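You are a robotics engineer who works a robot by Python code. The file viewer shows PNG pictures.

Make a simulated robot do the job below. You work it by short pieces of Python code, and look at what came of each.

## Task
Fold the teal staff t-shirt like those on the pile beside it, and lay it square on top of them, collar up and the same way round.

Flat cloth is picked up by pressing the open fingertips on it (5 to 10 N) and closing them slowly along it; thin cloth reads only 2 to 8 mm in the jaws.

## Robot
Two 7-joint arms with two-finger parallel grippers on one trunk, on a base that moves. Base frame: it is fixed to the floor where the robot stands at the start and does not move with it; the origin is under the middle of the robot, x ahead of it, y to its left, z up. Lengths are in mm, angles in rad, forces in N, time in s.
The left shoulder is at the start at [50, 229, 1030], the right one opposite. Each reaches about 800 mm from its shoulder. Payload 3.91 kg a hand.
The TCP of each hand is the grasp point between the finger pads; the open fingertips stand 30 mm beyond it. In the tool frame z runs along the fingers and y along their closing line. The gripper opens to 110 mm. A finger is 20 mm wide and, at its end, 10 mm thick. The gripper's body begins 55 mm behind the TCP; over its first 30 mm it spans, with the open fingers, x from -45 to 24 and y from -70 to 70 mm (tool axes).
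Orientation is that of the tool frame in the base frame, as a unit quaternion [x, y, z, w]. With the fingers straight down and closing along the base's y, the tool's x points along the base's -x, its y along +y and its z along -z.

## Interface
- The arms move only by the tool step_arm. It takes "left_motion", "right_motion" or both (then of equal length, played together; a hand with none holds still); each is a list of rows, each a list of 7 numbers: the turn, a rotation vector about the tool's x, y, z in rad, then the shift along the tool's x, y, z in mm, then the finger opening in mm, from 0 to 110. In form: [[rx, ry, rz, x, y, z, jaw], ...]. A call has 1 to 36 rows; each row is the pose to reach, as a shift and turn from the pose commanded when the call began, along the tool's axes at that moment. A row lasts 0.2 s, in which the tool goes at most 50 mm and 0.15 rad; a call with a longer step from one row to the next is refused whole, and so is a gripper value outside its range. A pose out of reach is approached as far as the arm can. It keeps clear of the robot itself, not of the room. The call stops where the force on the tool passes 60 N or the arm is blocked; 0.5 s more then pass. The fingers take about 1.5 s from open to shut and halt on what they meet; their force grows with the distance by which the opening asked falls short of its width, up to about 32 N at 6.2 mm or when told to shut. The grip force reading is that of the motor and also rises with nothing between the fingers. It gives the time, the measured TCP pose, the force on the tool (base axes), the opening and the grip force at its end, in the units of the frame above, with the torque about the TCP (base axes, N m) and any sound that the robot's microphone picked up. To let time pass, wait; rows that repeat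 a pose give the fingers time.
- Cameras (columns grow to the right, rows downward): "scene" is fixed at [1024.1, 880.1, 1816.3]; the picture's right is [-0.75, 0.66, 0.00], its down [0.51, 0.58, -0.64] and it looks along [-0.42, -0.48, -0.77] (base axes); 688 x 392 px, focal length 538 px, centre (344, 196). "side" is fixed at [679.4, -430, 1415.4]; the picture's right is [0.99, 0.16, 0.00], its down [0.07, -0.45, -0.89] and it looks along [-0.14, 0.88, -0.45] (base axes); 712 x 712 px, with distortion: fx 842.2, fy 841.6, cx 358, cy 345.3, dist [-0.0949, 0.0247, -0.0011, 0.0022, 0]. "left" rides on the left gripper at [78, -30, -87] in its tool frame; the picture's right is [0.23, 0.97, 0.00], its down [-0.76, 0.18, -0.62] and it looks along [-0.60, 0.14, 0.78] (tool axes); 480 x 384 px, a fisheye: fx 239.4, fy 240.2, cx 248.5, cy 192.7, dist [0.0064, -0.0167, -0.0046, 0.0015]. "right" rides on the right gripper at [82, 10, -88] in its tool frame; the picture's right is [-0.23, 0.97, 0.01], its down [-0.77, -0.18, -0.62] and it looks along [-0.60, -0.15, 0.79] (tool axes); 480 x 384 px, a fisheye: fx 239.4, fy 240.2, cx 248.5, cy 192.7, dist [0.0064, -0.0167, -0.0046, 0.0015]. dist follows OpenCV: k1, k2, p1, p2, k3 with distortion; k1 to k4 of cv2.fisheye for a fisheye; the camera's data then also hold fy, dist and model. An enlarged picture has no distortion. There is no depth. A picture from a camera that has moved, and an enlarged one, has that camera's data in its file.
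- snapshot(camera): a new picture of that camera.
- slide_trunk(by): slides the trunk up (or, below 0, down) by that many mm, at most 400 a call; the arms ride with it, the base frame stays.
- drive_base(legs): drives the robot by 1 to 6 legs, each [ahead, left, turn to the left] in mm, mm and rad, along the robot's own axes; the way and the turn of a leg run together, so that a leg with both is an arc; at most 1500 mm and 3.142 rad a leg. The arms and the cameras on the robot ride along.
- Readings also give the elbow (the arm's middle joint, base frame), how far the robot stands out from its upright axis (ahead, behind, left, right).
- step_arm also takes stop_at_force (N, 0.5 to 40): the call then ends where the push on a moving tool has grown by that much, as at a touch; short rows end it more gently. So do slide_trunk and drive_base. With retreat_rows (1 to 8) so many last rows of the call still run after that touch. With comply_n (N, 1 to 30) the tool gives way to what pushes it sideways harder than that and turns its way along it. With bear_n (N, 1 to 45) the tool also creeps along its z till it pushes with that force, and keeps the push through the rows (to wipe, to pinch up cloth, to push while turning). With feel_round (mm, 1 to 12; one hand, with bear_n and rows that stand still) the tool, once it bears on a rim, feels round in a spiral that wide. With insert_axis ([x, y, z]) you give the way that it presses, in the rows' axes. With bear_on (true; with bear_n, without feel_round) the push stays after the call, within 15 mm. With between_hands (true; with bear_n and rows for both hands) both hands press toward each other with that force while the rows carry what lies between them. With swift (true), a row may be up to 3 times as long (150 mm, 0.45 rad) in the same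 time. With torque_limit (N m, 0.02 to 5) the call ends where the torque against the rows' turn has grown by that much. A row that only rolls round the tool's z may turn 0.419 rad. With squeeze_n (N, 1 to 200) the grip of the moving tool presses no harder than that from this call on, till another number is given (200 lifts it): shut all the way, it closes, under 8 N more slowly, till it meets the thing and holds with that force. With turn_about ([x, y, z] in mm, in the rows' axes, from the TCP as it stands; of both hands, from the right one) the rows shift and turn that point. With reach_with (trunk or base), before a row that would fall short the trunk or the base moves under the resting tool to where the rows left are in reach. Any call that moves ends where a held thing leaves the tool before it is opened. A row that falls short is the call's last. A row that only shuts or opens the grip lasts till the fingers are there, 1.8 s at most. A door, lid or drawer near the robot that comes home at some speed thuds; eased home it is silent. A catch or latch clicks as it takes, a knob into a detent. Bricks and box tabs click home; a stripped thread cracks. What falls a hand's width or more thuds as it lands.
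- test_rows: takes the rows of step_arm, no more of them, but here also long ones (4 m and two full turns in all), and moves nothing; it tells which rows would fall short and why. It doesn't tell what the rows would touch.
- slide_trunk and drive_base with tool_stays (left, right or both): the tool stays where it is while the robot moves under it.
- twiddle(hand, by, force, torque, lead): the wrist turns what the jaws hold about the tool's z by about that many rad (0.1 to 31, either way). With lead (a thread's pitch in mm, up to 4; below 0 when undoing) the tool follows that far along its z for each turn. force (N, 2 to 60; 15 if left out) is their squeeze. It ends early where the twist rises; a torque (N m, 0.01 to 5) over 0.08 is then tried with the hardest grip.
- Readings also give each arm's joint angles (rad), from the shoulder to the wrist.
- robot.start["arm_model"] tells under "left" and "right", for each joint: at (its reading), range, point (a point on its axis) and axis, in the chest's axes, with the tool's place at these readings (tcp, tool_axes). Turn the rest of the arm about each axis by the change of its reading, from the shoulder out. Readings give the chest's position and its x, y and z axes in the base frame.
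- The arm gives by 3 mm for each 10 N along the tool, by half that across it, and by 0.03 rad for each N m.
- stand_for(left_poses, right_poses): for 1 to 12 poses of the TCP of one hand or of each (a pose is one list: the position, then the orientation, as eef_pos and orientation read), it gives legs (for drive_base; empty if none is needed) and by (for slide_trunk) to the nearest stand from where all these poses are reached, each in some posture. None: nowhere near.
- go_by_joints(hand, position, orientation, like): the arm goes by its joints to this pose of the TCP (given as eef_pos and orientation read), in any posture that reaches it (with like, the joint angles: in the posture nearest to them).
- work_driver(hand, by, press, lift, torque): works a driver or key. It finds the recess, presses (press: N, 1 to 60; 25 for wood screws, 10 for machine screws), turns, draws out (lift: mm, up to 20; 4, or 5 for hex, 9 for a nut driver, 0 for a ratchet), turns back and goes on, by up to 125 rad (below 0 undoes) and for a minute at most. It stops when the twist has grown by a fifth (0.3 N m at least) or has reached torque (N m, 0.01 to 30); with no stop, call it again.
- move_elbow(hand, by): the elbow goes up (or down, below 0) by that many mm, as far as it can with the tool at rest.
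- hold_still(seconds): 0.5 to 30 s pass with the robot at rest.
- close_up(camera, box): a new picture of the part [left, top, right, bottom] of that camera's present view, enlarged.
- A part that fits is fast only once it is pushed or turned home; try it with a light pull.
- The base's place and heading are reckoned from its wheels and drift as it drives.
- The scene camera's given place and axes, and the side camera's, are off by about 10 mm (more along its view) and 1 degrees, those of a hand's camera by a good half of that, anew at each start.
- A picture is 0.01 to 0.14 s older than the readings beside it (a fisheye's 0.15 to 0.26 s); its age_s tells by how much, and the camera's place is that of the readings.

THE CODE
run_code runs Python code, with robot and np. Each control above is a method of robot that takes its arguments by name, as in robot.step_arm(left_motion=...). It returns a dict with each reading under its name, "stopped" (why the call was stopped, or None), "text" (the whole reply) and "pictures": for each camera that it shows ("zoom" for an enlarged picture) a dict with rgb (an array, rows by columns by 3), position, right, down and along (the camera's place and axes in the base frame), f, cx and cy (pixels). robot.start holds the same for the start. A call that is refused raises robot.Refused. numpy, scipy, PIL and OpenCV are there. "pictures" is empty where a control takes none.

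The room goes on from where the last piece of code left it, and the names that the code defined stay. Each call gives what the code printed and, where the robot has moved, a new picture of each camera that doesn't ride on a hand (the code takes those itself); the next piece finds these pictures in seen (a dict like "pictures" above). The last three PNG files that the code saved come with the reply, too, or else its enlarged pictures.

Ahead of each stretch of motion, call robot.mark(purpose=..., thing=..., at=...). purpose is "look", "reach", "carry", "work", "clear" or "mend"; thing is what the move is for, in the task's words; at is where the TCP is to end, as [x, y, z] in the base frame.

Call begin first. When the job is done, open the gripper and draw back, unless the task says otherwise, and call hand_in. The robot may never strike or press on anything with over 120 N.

Request:
begin()

```text
The code runs in /workdir/runs/start0.
time_s: 0.0
left_eef_pos: [274.9, 312.8, 1086.6]
left_orientation: [0.0, 1.0, 0.002, -0.002]
left_contact_force: [0.0, 0.0, 0.0]
left_moment: [0.0, 0.0, 0.0]
left_grip_width: 110.1
left_finger_force: 0.0
left_joint angles: [0.155, 2.138, 0.466, 2.077, -0.759, 1.768, -2.457]
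left_elbow: [41.1, 485.9, 1205.0]
right_eef_pos: [415.7, 40.7, 1076.0]
right_orientation: [0.001, 1.0, 0.003, -0.003]
right_contact_force: [0.0, 0.0, 0.0]
right_moment: [0.0, 0.0, 0.0]
right_grip_width: 110.1
right_finger_force: 0.0
right_joint angles: [1.929, 0.045, -1.26, 1.283, -1.286, 1.967, -1.785]
right_elbow: [339.0, -223.9, 1145.1]
trunk travel left (down, up): [-250.0, 253.0]
robot x, y, heading: [0.9, 2.1, 0.001]
stands out: [460.0, 300.0, 560.0, 300.0]
chest position: [-0.2, 0.0, 1030.1]
chest axes: [[1.0, 0.0, 0.0], [0.0, 1.0, 0.0], [0.0, 0.0, 1.0]]
at 0 s; pictures: scene, side
```

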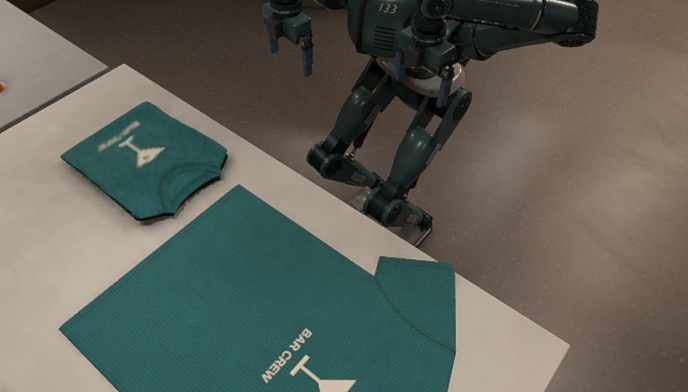

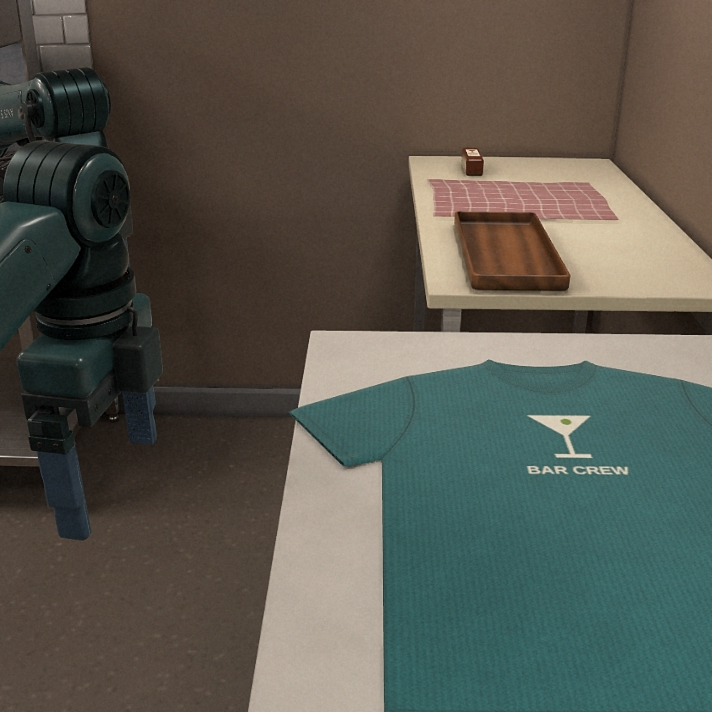

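```python
import numpy as np, cv2
from PIL import Image
print(robot.start.keys())
for k,v in robot.start['pictures'].items(): print(k,{a:(b if a!='rgb' else b.shape) for a,b in v.items()})
print(robot.start['arm_model'])
a=robot.close_up(camera='scene',box=[50,85,250,235])
print({k:v for k,v in a['pictures']['zoom'].items() if k!='rgb'})
Image.fromarray(a['pictures']['zoom']['rgb']).save('pile.png')
l=robot.snapshot(camera='left'); r=robot.snapshot(camera='right')
Image.fromarray(l['pictures']['left']['rgb']).save('l.png')
Image.fromarray(r['pictures']['right']['rgb']).save('r.png')
print({k:v for k,v in l['pictures']['left'].items() if k!='rgb'})
```

```text
dict_keys(['stopped', 'text', 'time_s', 'left_eef_pos', 'left_orientation', 'left_contact_force', 'left_moment', 'left_grip_width', 'left_finger_force', 'left_joint angles', 'left_elbow', 'right_eef_pos', 'right_orientation', 'right_contact_force', 'right_moment', 'right_grip_width', 'right_finger_force', 'right_joint angles', 'right_elbow', 'trunk travel left (down, up)', 'robot x, y, heading', 'stands out', 'chest position', 'chest axes', 'pictures', 'arm_model'])
scene {'position': array([1024.1,  880.1, 1816.3]), 'right': array([-0.7511,  0.6602,  0.    ]), 'down': array([ 0.5085,  0.5786, -0.6377]), 'along': array([-0.421 , -0.479 , -0.7703]), 'f': 538.5, 'cx': 344.0, 'cy': 196.0, 'age_s': 0.033, 'rgb': (392, 688, 3)}
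right {'position': array([ 333.9,   51.2, 1164.8]), 'right': array([ 0.2311,  0.973 , -0.002 ]), 'down': array([ 0.7703, -0.1817,  0.6113]), 'along': array([ 0.5944, -0.1428, -0.7914]), 'f': 239.4, 'cx': 248.5, 'cy': 192.7, 'fy': 240.2, 'dist': array([ 0.0064, -0.0167, -0.0046,  0.0015]), 'model': 'fisheye', 'age_s': 0.183, 'rgb': (384, 480, 3)}
left {'position': array([ 197.4,  282.2, 1173.1]), 'right': array([-2.270e-01,  9.739e-01,  8.000e-04]), 'down': array([0.7657, 0.178 , 0.6181]), 'along': array([ 0.6018,  0.1409, -0.7862]), 'f': 239.4, 'cx': 248.5, 'cy': 192.7, 'fy': 240.2, 'dist': array([ 0.0064, -0.0167, -0.0046,  0.0015]), 'model': 'fisheye', 'age_s': 0.209, 'rgb': (384, 480, 3)}
side {'position': array([ 679.4, -430. , 1415.4]), 'right': array([0.9878, 0.1557, 0.    ]), 'down': array([ 0.0702, -0.4451, -0.8927]), 'along': array([-0.139 ,  0.8818, -0.4506]), 'f': 842.2, 'cx': 358.0, 'cy': 345.3, 'fy': 841.6, 'dist': array([-0.0949,  0.0247, -0.0011,  0.0022,  0.    ]), 'model': 'radial', 'age_s': 0.039, 'rgb': (712, 712, 3)}
{'left': {'at': [0.15481, 2.13785, 0.4667, 2.07642, -0.75869, 1.76802, -2.45812], 'range': [[-1.15192, 2.96706], [-0.40143, 2.56563], [-2.56563, 2.56563], [0.03491, 2.51327], [-2.86234, 2.86234], [-2.00713, 2.00713], [-3.00197, 3.00197]], 'point': [[50.0, 164.6, 0.0], [50.0, 229.0, 0.0], [42.3, 307.4, 49.4], [40.8, 485.6, 174.8], [120.4, 438.5, 207.4], [275.6, 312.0, 246.5], [275.4, 312.2, 191.5]], 'axis': [[0.0, -1.0, 0.0], [0.988, 0.0, 0.1542], [0.0828, -0.8435, -0.5308], [0.5608, 0.4797, -0.6748], [-0.7608, 0.62, -0.1915], [0.6316, 0.7753, 0.0006], [0.0031, -0.0034, 1.0]], 'slides': [False, False, False, False, False, False, False], 'tcp': [275.0, 312.7, 56.5], 'tool_axes': [[-1.0, 0.0002, 0.0031], [0.0002, 1.0, 0.0034], [-0.0031, 0.0034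, -1.0]]}, 'right': {'at': [1.92876, 0.04468, -1.25995, 1.28282, -1.28666, 1.96611, -1.78582], 'range': [[-1.15192, 2.96706], [-0.40143, 2.56563], [-2.56563, 2.56563], [0.03491, 2.51327], [-2.86234, 2.86234], [-2.00713, 2.00713], [-3.00197, 3.00197]], 'point': [[50.0, -164.6, 0.0], [50.0, -229.0, 0.0], [137.0, -233.1, 32.6], [338.7, -223.8, 114.5], [376.3, -143.7, 156.8], [417.4, 39.7, 236.1], [417.0, 40.0, 181.1]], 'axis': [[0.0, -1.0, 0.0], [0.3504, 0.0, -0.9366], [0.9357, -0.0446, 0.35], [-0.3464, -0.3056, 0.8869], [0.2011, 0.8993, 0.3884], [-0.9766, 0.2147, 0.0087], [-0.0077, 0.0053, -1.0]], 'slides': [False, False, False, False, False, False, False], 'tcp': [415.9, 40.7, 46.1], 'tool_axes': [[-1.0, 0.0013, 0.0077], [0.0013, 1.0, 0.0053], [-0.0077, 0.0053, -1.0]]}}
{'position': array([1024.1,  880.1, 1816.3]), 'right': array([-0.7511,  0.6602,  0.    ]), 'down': array([ 0.5085,  0.5786, -0.6377]), 'along': array([-0.421 , -0.479 , -0.7703]), 'f': 1407.3, 'cx': 851.0, 'cy': 290.1, 'age_s': 0.033}
{'position': array([ 197.4,  282.2, 1173.1]), 'right': array([-2.270e-01,  9.739e-01,  8.000e-04]), 'down': array([0.7657, 0.178 , 0.6181]), 'along': array([ 0.6018,  0.1409, -0.7862]), 'f': 239.4, 'cx': 248.5, 'cy': 192.7, 'fy': 240.2, 'dist': array([ 0.0064, -0.0167, -0.0046,  0.0015]), 'model': 'fisheye', 'age_s': 0.209}
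at 0 s; pictures: pile.png, l.png, r.png
```

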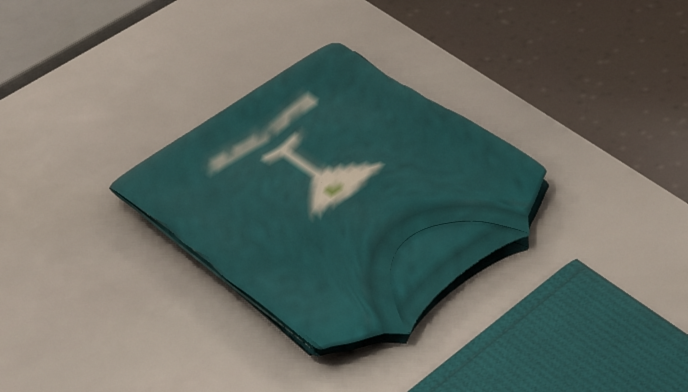

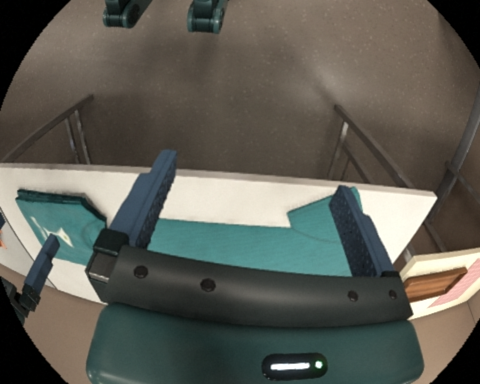

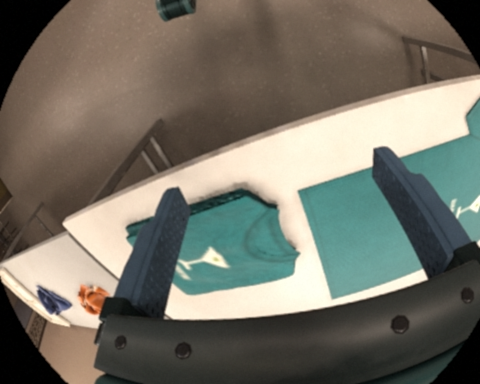

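```python
def ray(c,u,v):
    f=c['f'];fy=c.get('fy',f)
    K=np.array([[f,0,c['cx']],[0,fy,c['cy']],[0,0,1.]])
    p=np.array([[[u,v]]],float)
    m=c.get('model')
    if m=='fisheye':
        xd=(u-c['cx'])/f; yd=(v-c['cy'])/fy; td=np.hypot(xd,yd); k=c['dist']; t=td
        for i in range(20):
            t=td/(1+k[0]*t**2+k[1]*t**4+k[2]*t**6+k[3]*t**8)
        s=np.sin(t)/max(td,1e-9); d=np.array([xd*s,yd*s,np.cos(t)])
    elif m=='radial':
        q=cv2.undistortPoints(p,K,np.array(c['dist']))[0,0]; d=np.array([q[0],q[1],1])
    else: d=np.array([(u-c['cx'])/f,(v-c['cy'])/fy,1])
    w=d[0]*np.array(c['right'])+d[1]*np.array(c['down'])+d[2]*np.array(c['along'])
    return np.array(c['position'],float),w/np.linalg.norm(w)
def onz(c,u,v,z):
    o,d=ray(c,u,v); return o+d*(z-o[2])/d[2]
def proj(c,P):
    P=np.asarray(P,float); sh=P.shape[:-1]; P=P.reshape(-1,3)-c['position']
    X=P@np.array(c['right']);Y=P@np.array(c['down']);Z=P@np.array(c['along'])
    f=c['f'];fy=c.get('fy',f);m=c.get('model')
    if m=='fisheye':
        r=np.hypot(X,Y);t=np.arctan2(r,Z);k=c['dist'];td=t*(1+k[0]*t**2+k[1]*t**4+k[2]*t**6+k[3]*t**8)
        x=X/np.maximum(r,1e-9)*td;y=Y/np.maximum(r,1e-9)*td
    else:
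        x=X/Z;y=Y/Z
        if m=='radial':
            k1,k2,p1,p2,k3=c['dist'];r2=x*x+y*y;g=1+k1*r2+k2*r2**2+k3*r2**3
            x,y=x*g+2*p1*x*y+p2*(r2+2*x*x),y*g+p1*(r2+2*y*y)+2*p2*x*y
    return np.stack([f*x+c['cx'],fy*y+c['cy']],-1).reshape(sh+(2,))
def tri(*obs):
    A=np.zeros((3,3));b=np.zeros(3);R=[]
    for c,u,v in obs:
        o,d=ray(c,u,v);M=np.eye(3)-np.outer(d,d);A+=M;b+=M@o;R.append((o,M))
    p=np.linalg.solve(A,b);return p.round(1),[round(float(np.linalg.norm(M@(p-o))),1) for o,M in R]
P0=robot.start['pictures']
sc,sd,lc,rc=P0['scene'],P0['side'],P0['left'],P0['right']
print('table corner',tri((sc,570,345),(sd,311,331),(lc,436,194)))
print('table corner R',tri((sc,123,64),(rc,63,221)))
print('sleeve tip',tri((sc,454,264),(sd,290,412)))
print('sleeve low',tri((sc,380,256),(sd,347,467)))
print('armpit',tri((sc,375,276),(sd,383,460)))
print('hem near',tri((sc,239,184),(rc,298,190)))
print('hem far',tri((sc,59,329),(rc,332,298)))
def up(c,name,s=2):
    Image.fromarray(c['rgb']).resize((c['rgb'].shape[1]*s,c['rgb'].shape[0]*s),Image.LANCZOS).save(name)
up(sc,'a.png');up(rc,'b.png',3);up(lc,'c.png',3)
```

```text
table corner (array([388.3, 835.4, 790.1]), [8.2, 10.2, 4.6])
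table corner R (array([ 620.5, -633.4,  758.8]), [12.8, 12.8])
sleeve tip (array([422. , 557.1, 801.2]), [5.7, 5.7])
sleeve low (array([527. , 433.7, 802. ]), [2.4, 2.4])
armpit (array([569.1, 462.1, 797.9]), [2.4, 2.4])
hem near (array([634.6,  67.8, 804.8]), [17.1, 17.1])
hem far (array([1129. ,  150.8,  807.1]), [14.2, 14.2])
at 0 s; pictures: a.png, b.png, c.png
```

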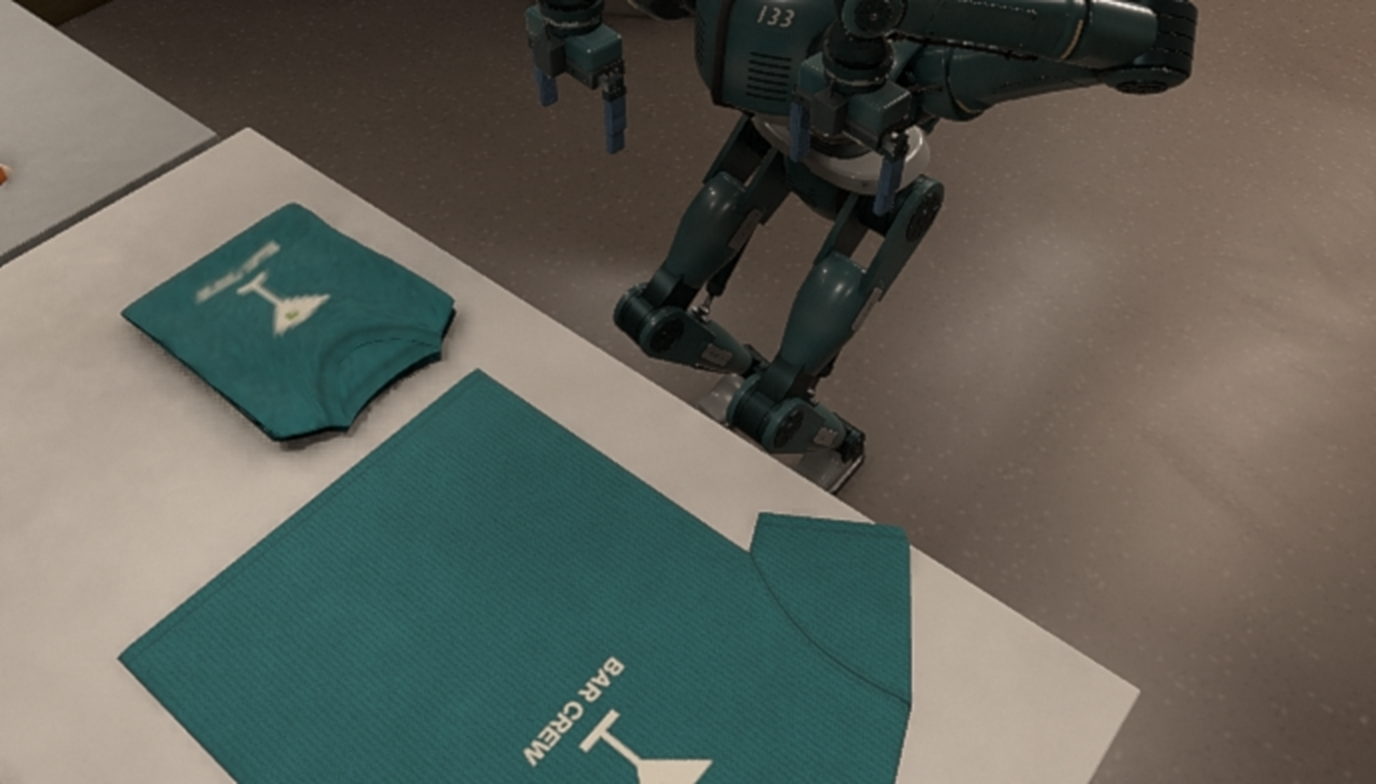

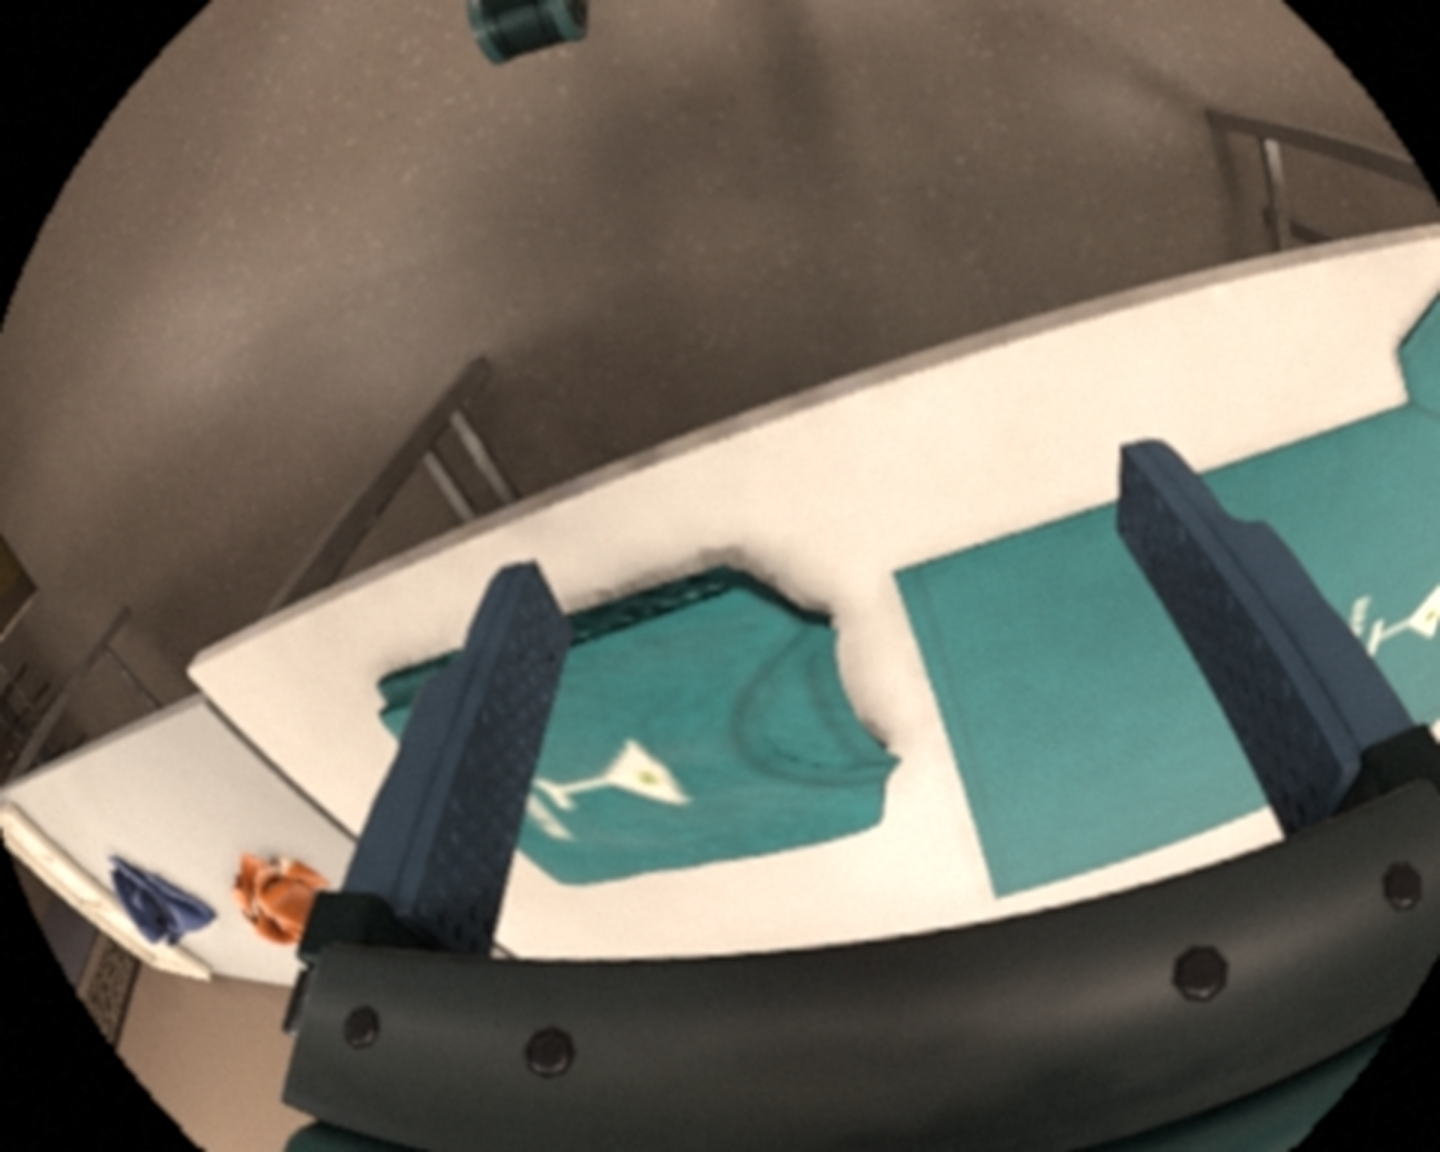

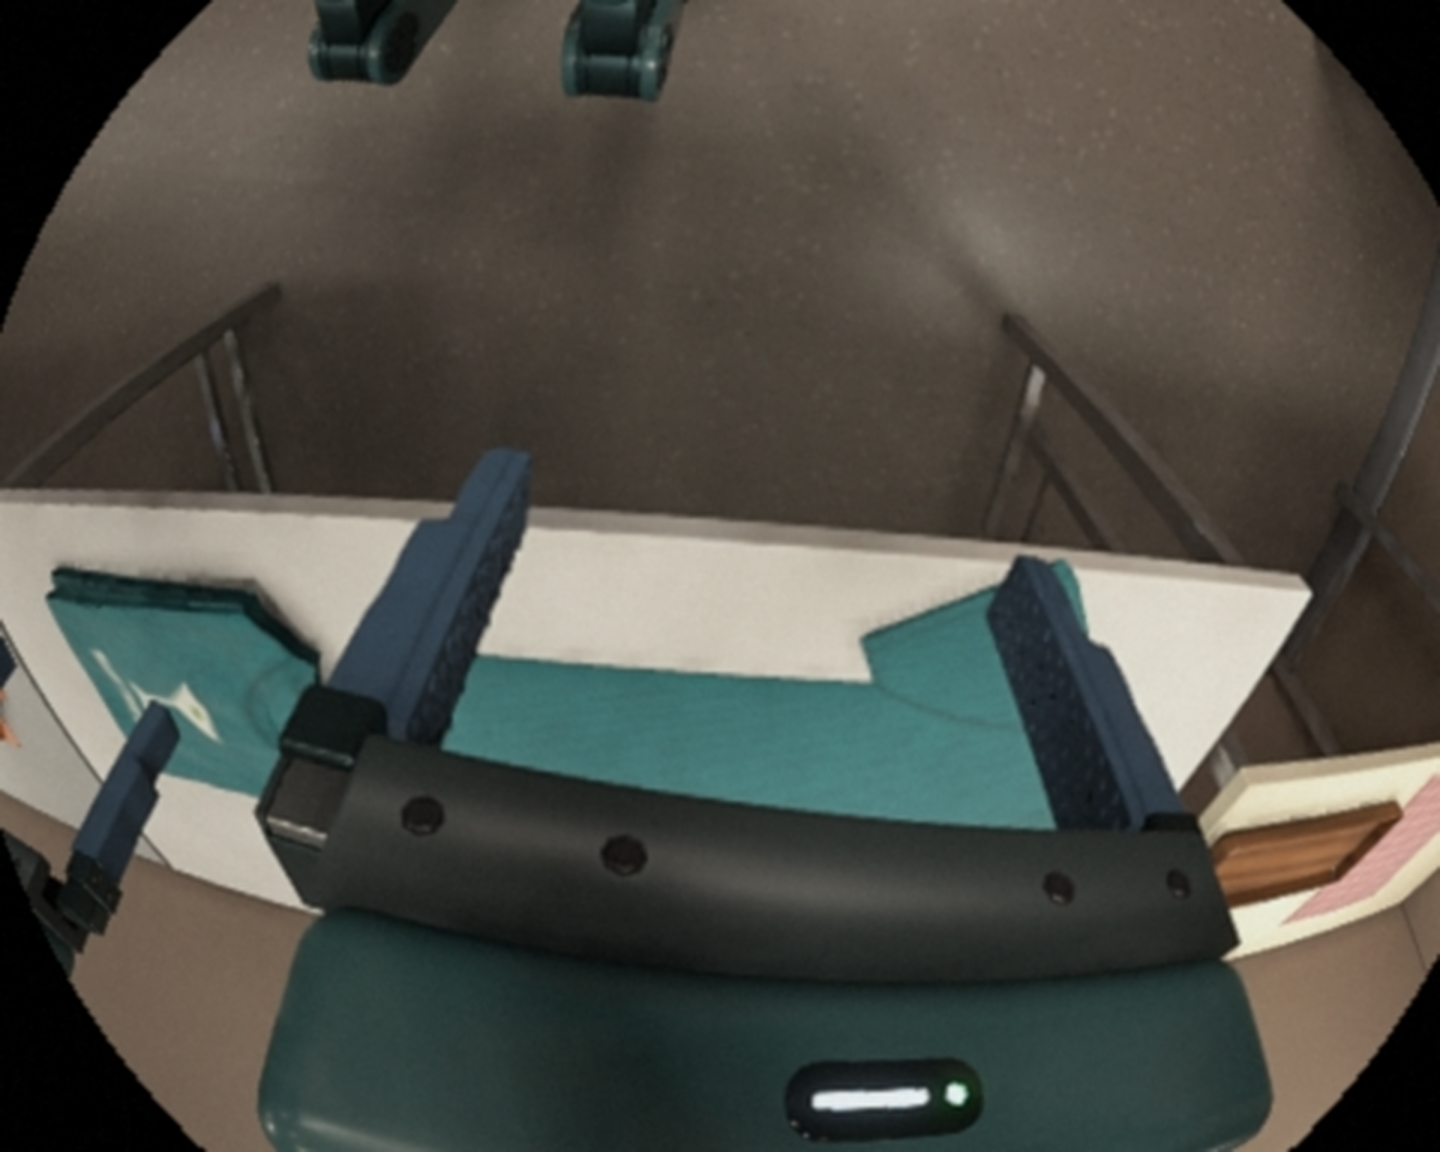

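```python
def zoom(cam,box,name=None):
    a=robot.close_up(camera=cam,box=box)['pictures']['zoom']
    if name: Image.fromarray(a['rgb']).save(name)
    return a
z1=zoom('side',[270,320,500,550],'z1.png')
z2=zoom('side',[470,320,712,562],'z2.png')
z3=zoom('scene',[230,240,480,392],'z3.png')
```

```text
at 0 s; pictures: z1.png, z2.png, z3.png
```

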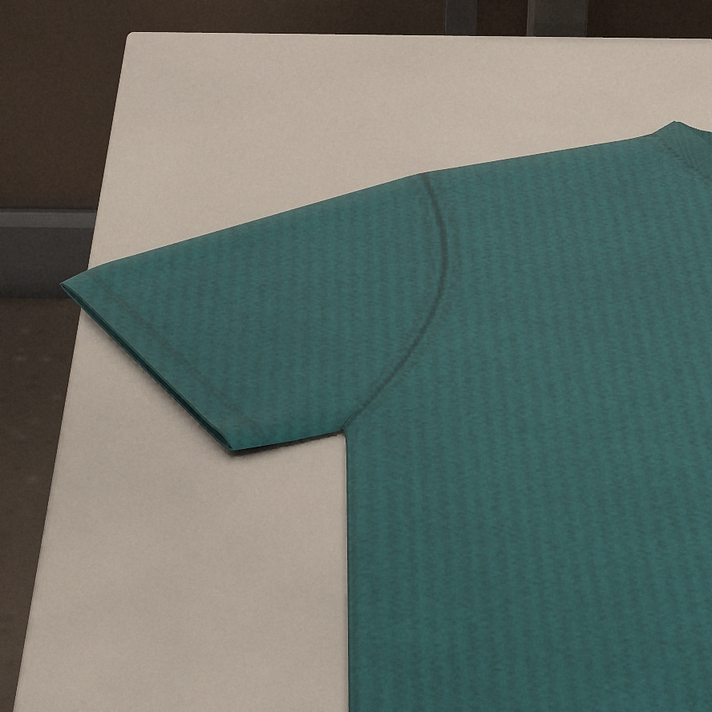

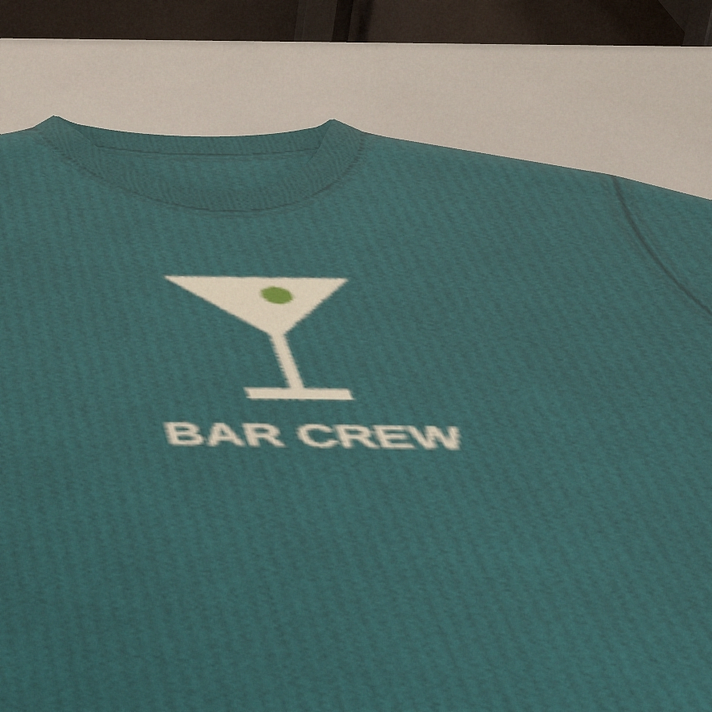

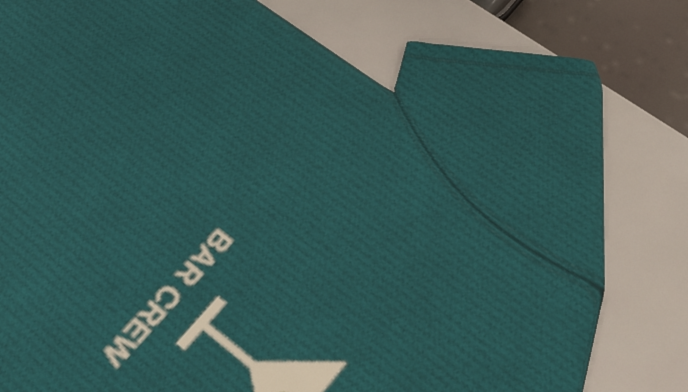

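```python
z4=zoom('side',[0,370,200,570],'z4.png')
z5=zoom('scene',[250,0,470,125],'z5.png')
z6=zoom('right',[110,150,320,318],'z6.png')
```

```text
at 0 s; pictures: z4.png, z5.png, z6.png
```

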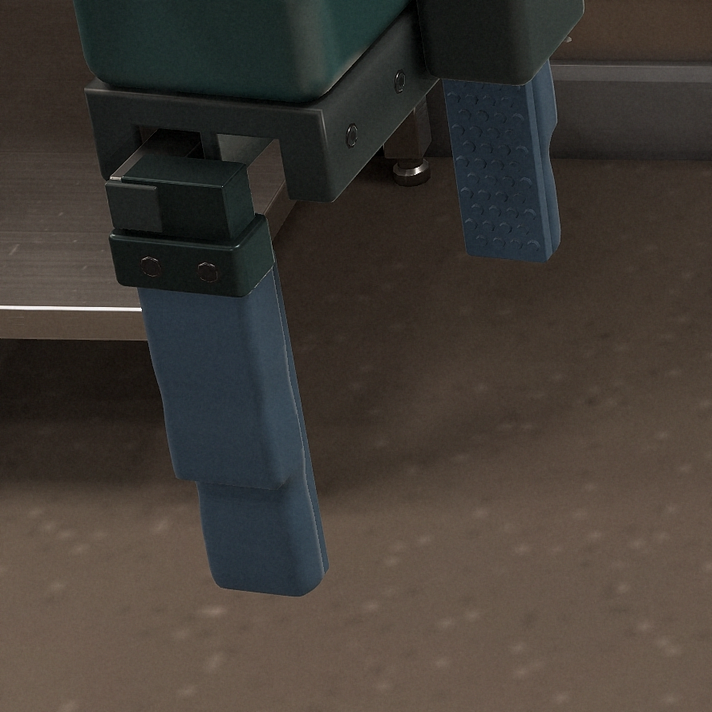

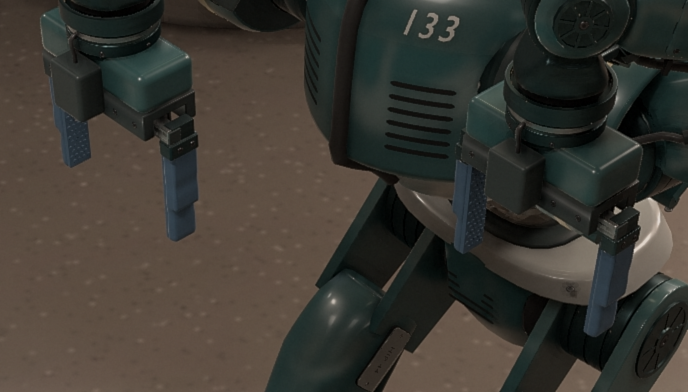

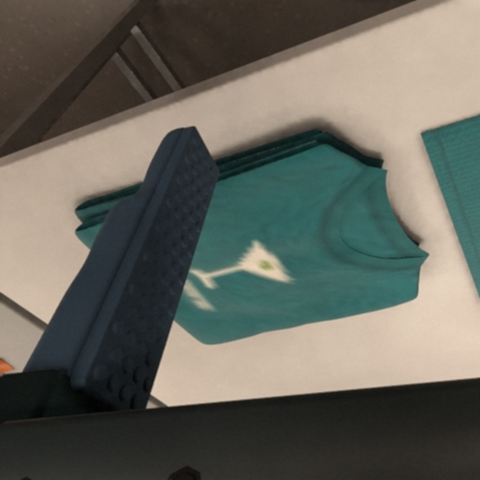

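```python
from scipy.spatial.transform import Rotation as Rot
from scipy.optimize import least_squares
def adj(c,p):
    c=dict(c);R=Rot.from_rotvec(p[3:]).as_matrix()
    c['position']=np.array(c['position'])+p[:3]
    for k in('right','down','along'):c[k]=R@np.array(c[k])
    return c
S=robot.start
def tip(h,s,rd=S):
    R=Rot.from_quat(rd[h+'_orientation']).as_matrix()
    return np.array(rd[h+'_eef_pos'])+R@np.array([0,s*(rd[h+'_grip_width']/2+5),30])
# name: (height above table or None, [(group,cam,u,v)])
F={
'NL':(0,[('sc',sc,570,345),('sd',z1,128,32),('l',lc,437,197.5)]),
'NR':(0,[('sc',sc,123.5,63.3),('r',rc,62.7,224)]),
'stip':(None,[('sc',z3,598,62),('sd',z1,61,285),('l',lc,355.5,187.3)]),
'slow':(5,[('sc',z3,408,42),('sd',z1,232,449),('l',lc,287.3,212.7),('r',rc,466,115.7)]),
'pit':(3,[('sc',z3,395,93),('sd',z1,344,431),('l',lc,290.7,227.7),('r',rc,470,134)]),
'hemN':(3,[('sc',sc,239,184),('r',z6,421,132)]),
'hemF':(3,[('sc',sc,59,329),('r',rc,332.3,299)]),
'shN':(3,[('sc',z3,604,291),('sd',z1,423,173)]),
'glassN':(4,[('sc',z3,347,362),('sd',z2,164,276),('r',rc,477,196)][:2]),
'footN':(4,[('sc',z3,219,296),('sd',z2,247,399)]),
'footF':(4,[('sc',z3,177,343),('sd',z2,354,400)]),
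'pColF':(None,[('sc',a['pictures']['zoom'],408,336),('r',z6,429,255)]),
'pColN':(None,[('sc',a['pictures']['zoom'],528,236),('r',z6,386,170),('l',lc,106,222)]),
'pShF':(None,[('sc',a['pictures']['zoom'],318,349),('r',z6,417,297)]),
'pShN':(None,[('sc',a['pictures']['zoom'],546,171),('r',z6,324,143),('l',lc,82.5,203)]),
'pBotN':(None,[('sc',a['pictures']['zoom'],338,43),('r',z6,76,232),('l',lc,16,198.7)]),
'pBotF':(None,[('sc',a['pictures']['zoom'],110,188),('r',z6,206,344)]),
'olive':(None,[('sc',a['pictures']['zoom'],333,189),('r',z6,265,265),('l',lc,65,237)]),
}
K=[(tip('right',-1),'sd',z4,270,586),(tip('right',1),'sd',z4,513,256),
   (tip('right',-1),'sc',z5,77,162),(tip('right',1),'sc',z5,181,235),(tip('left',-1),'sc',z5,468,248),(tip('left',1),'sc',z5,599,331)]
G=['sc','sd','l','r'];names=list(F)
x0=np.concatenate([np.zeros(24),[795]]+[tri(*[(c,u,v) for g,c,u,v in F[n][1]])[0] for n in names])
def res(x,verbose=False):
    C={g:x[6*i:6*i+6] for i,g in enumerate(G)};r=[]
    for g in G:
        s=1 if g in('sc','sd') else .6
        r+=list(C[g][:3]/(8*s))+list(C[g][3:]/(0.012*s))
    def e(g,c,u,v,P):
        o,d=ray(adj(c,C[g]),u,v);w=P-o;n=np.linalg.norm(w);return (w/n-d)/({'sc':.0015,'sd':.001}.get(g,.003))
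    for i,n in enumerate(names):
        P=x[25+3*i:28+3*i]
        if F[n][0] is not None:r.append((P[2]-x[24]-F[n][0])/1.5)
        for g,c,u,v in F[n][1]:
            q=e(g,c,u,v,P);r+=list(q)
            if verbose:print(n,g,round(np.linalg.norm(q),1),end='; ')
    for P,g,c,u,v in K:
        q=e(g,c,u,v,P)/3;r+=list(q)
        if verbose:print('tip',g,round(np.linalg.norm(q),1),end='; ')
    return np.array(r)
sol=least_squares(res,x0,x_scale=np.r_[np.tile([1,1,1,.001,.001,.001],4),np.ones(len(x0)-24)],loss='soft_l1');x=sol.x;res(x,True)
COR={g:x[6*i:6*i+6] for i,g in enumerate(G)};ZT=x[24]
print();print(COR,ZT)
PT={n:x[25+3*i:28+3*i] for i,n in enumerate(names)}
for n in names:print(n,PT[n].round(1))
def top(c,z,xr=(350,1400),yr=(-650,950),s=1.0,grid=True):
    # picture: up = +x, left = +y
    xs=np.arange(xr[1],xr[0],-1/s);ys=np.arange(yr[1],yr[0],-1/s)
    Y,X=np.meshgrid(ys,xs);P=np.stack([X,Y,np.full_like(X,z)],-1)
    uv=proj(c,P).astype(np.float32)
    im=cv2.remap(c['rgb'],uv[...,0]-.5,uv[...,1]-.5,cv2.INTER_CUBIC)
    im[((P-c['position'])@c['along'])<=0]=0
    return im
def gridit(im,xr=(350,1400),yr=(-650,950),s=1.0,st=100):
    im=np.ascontiguousarray(im);o=im.copy()
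    for X in range(int(np.ceil(xr[0]/st))*st,xr[1],st):
        v=int((xr[1]-X)*s);cv2.line(o,(0,v),(im.shape[1],v),(255,255,0),1);cv2.putText(im,str(X),(2,v-2),0,.45,(255,60,60),1)
    for Y in range(int(np.ceil(yr[0]/st))*st,yr[1],st):
        u=int((yr[1]-Y)*s);cv2.line(o,(u,0),(u,im.shape[0]),(255,255,0),1);cv2.putText(im,str(Y),(u+2,12),0,.45,(255,60,60),1)
    return cv2.addWeighted(im,.75,o,.25,0)
A=top(adj(sc,COR['sc']),ZT+3);B=top(adj(sd,COR['sd']),ZT+3)
M=np.where((B.sum(-1)>0)[...,None]&(A.sum(-1)>0)[...,None],A//2+B//2,A+B)
Image.fromarray(gridit(M)).save('top.png')
```

```text
NL sc 0.2; NL sd 0.5; NL l 0.6; NR sc 0.4; NR r 0.6; stip sc 1.2; stip sd 0.8; stip l 0.8; slow sc 0.5; slow sd 0.4; slow l 0.1; slow r 0.6; pit sc 0.8; pit sd 0.7; pit l 0.8; pit r 0.7; hemN sc 0.5; hemN r 0.4; hemF sc 0.3; hemF r 0.4; shN sc 0.4; shN sd 0.3; glassN sc 0.2; glassN sd 0.2; footN sc 0.3; footN sd 0.2; footF sc 0.2; footF sd 0.1; pColF sc 0.5; pColF r 0.4; pColN sc 0.3; pColN r 0.5; pColN l 0.8; pShF sc 1.0; pShF r 0.9; pShN sc 0.3; pShN r 0.8; pShN l 1.1; pBotN sc 0.3; pBotN r 0.5; pBotN l 0.6; pBotF sc 0.4; pBotF r 0.4; olive sc 0.2; olive r 0.2; olive l 0.4; tip sd 0.3; tip sd 0.3; tip sc 0.4; tip sc 0.3; tip sc 0.8; tip sc 0.9; 
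{'sc': array([-1.02733588e+00, -1.72057053e-01, -6.47622303e+00,  2.00356206e-03,
        3.11759937e-03, -2.03927614e-02]), 'sd': array([ 3.66487215, -0.34044032, -2.05221323,  0.01085565,  0.00390369,
        0.01280552]), 'l': array([-9.90919379e+00,  1.78676408e+00,  1.21173883e+01, -5.54557921e-03,
       -4.60634607e-04,  8.49857712e-03]), 'r': array([ 2.88562958e+00, -8.22600453e+00, -9.45240650e+00, -1.50657563e-02,
       -1.69484826e-03, -1.18766414e-02])} 796.9542111543633
NL [380.4 850.3 797. ]
NR [ 595.7 -579.6  796.7]
stip [411.  571.5 800.6]
slow [514.2 449.  802. ]
pit [558.1 474.8 799.9]
hemN [620.5  61.7 799.7]
hemF [1115.5  135.8  800. ]
shN [563.4 707.8 799.9]
glassN [745.2 616.4 801.4]
footN [781.5 513.9 801. ]
footF [828.7 520.8 801.1]
pColF [792.9  48.8 818.1]
pColN [646.3  21.3 817.1]
pShF [860.7  22.7 830.8]
pShN [588.6 -29.8 827.5]
pBotN [ 645.  -328.2  833.3]
pBotF [ 911.9 -289.7  830.6]
olive [ 754.1 -145.3  829.3]
at 0 s; pictures: top.png
```

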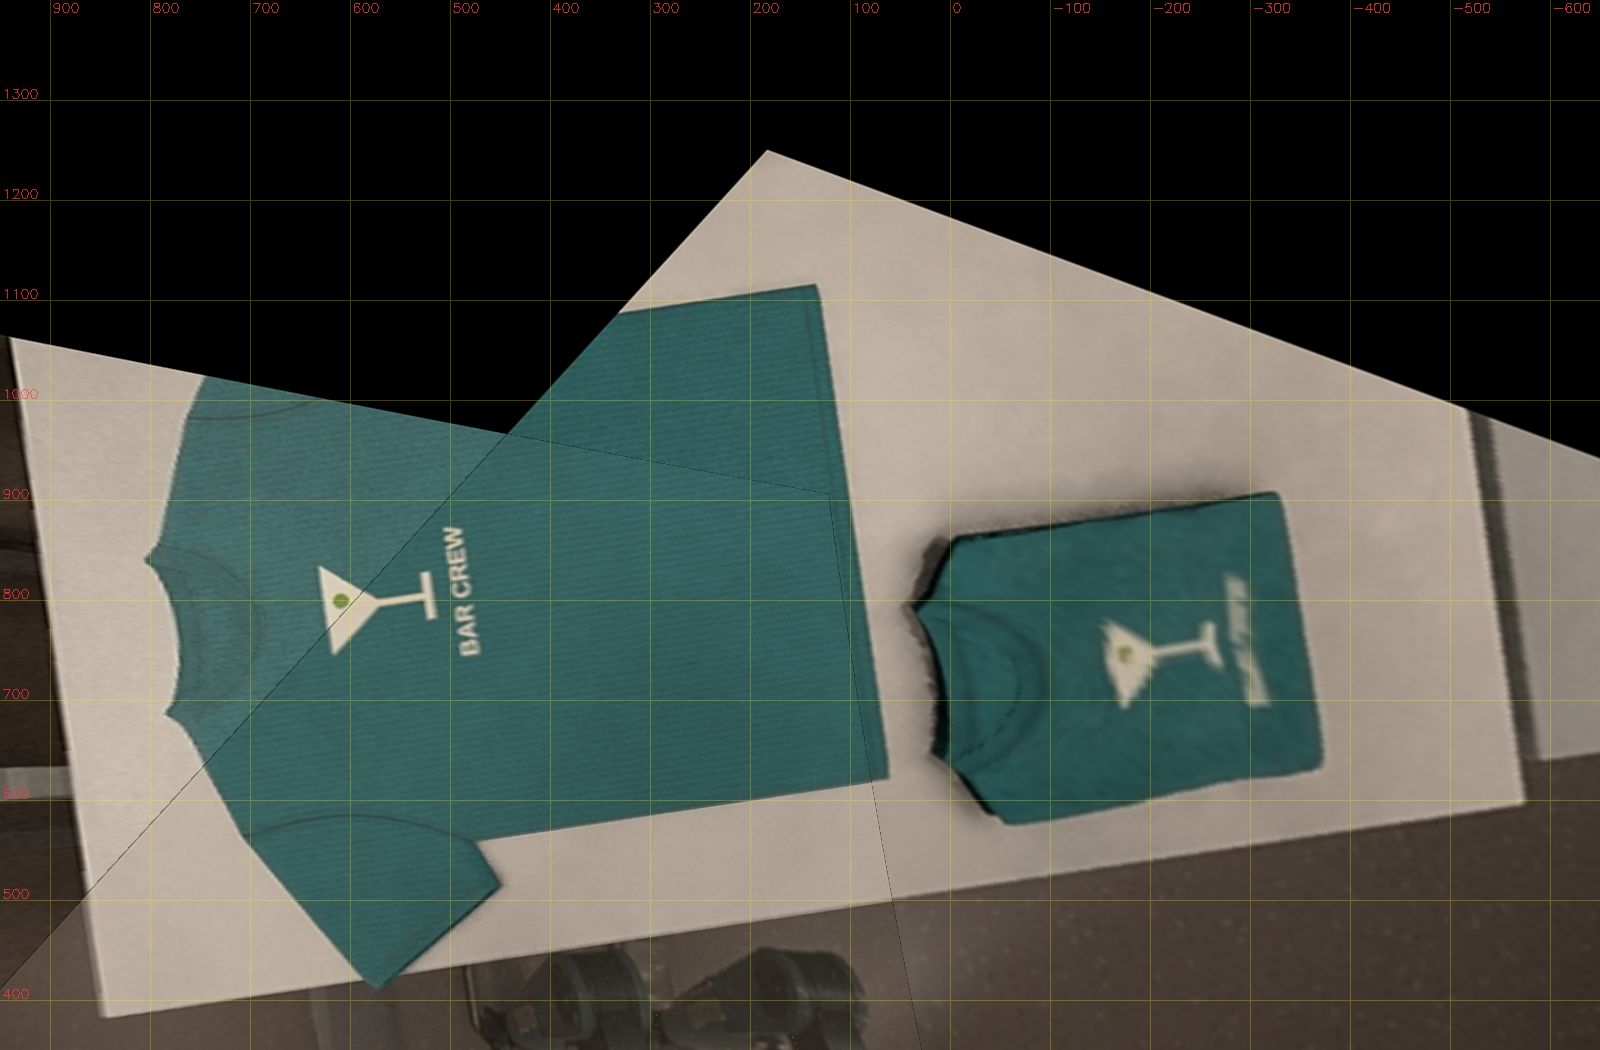

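```python
p1=zoom('scene',[125,160,240,226],'p1.png')
p2=zoom('right',[180,170,310,274],'p2.png')
p3=zoom('left',[0,160,130,264],'p3.png')
for n,p in (('p1.png',p1),('p2.png',p2),('p3.png',p3)):
    im=(255*(p['rgb']/255.)**0.6).astype(np.uint8); Image.fromarray(im).resize((im.shape[1]*2,im.shape[0]*2),Image.LANCZOS).save(n)
```

```text
at 0 s; pictures: p1.png, p2.png, p3.png
```

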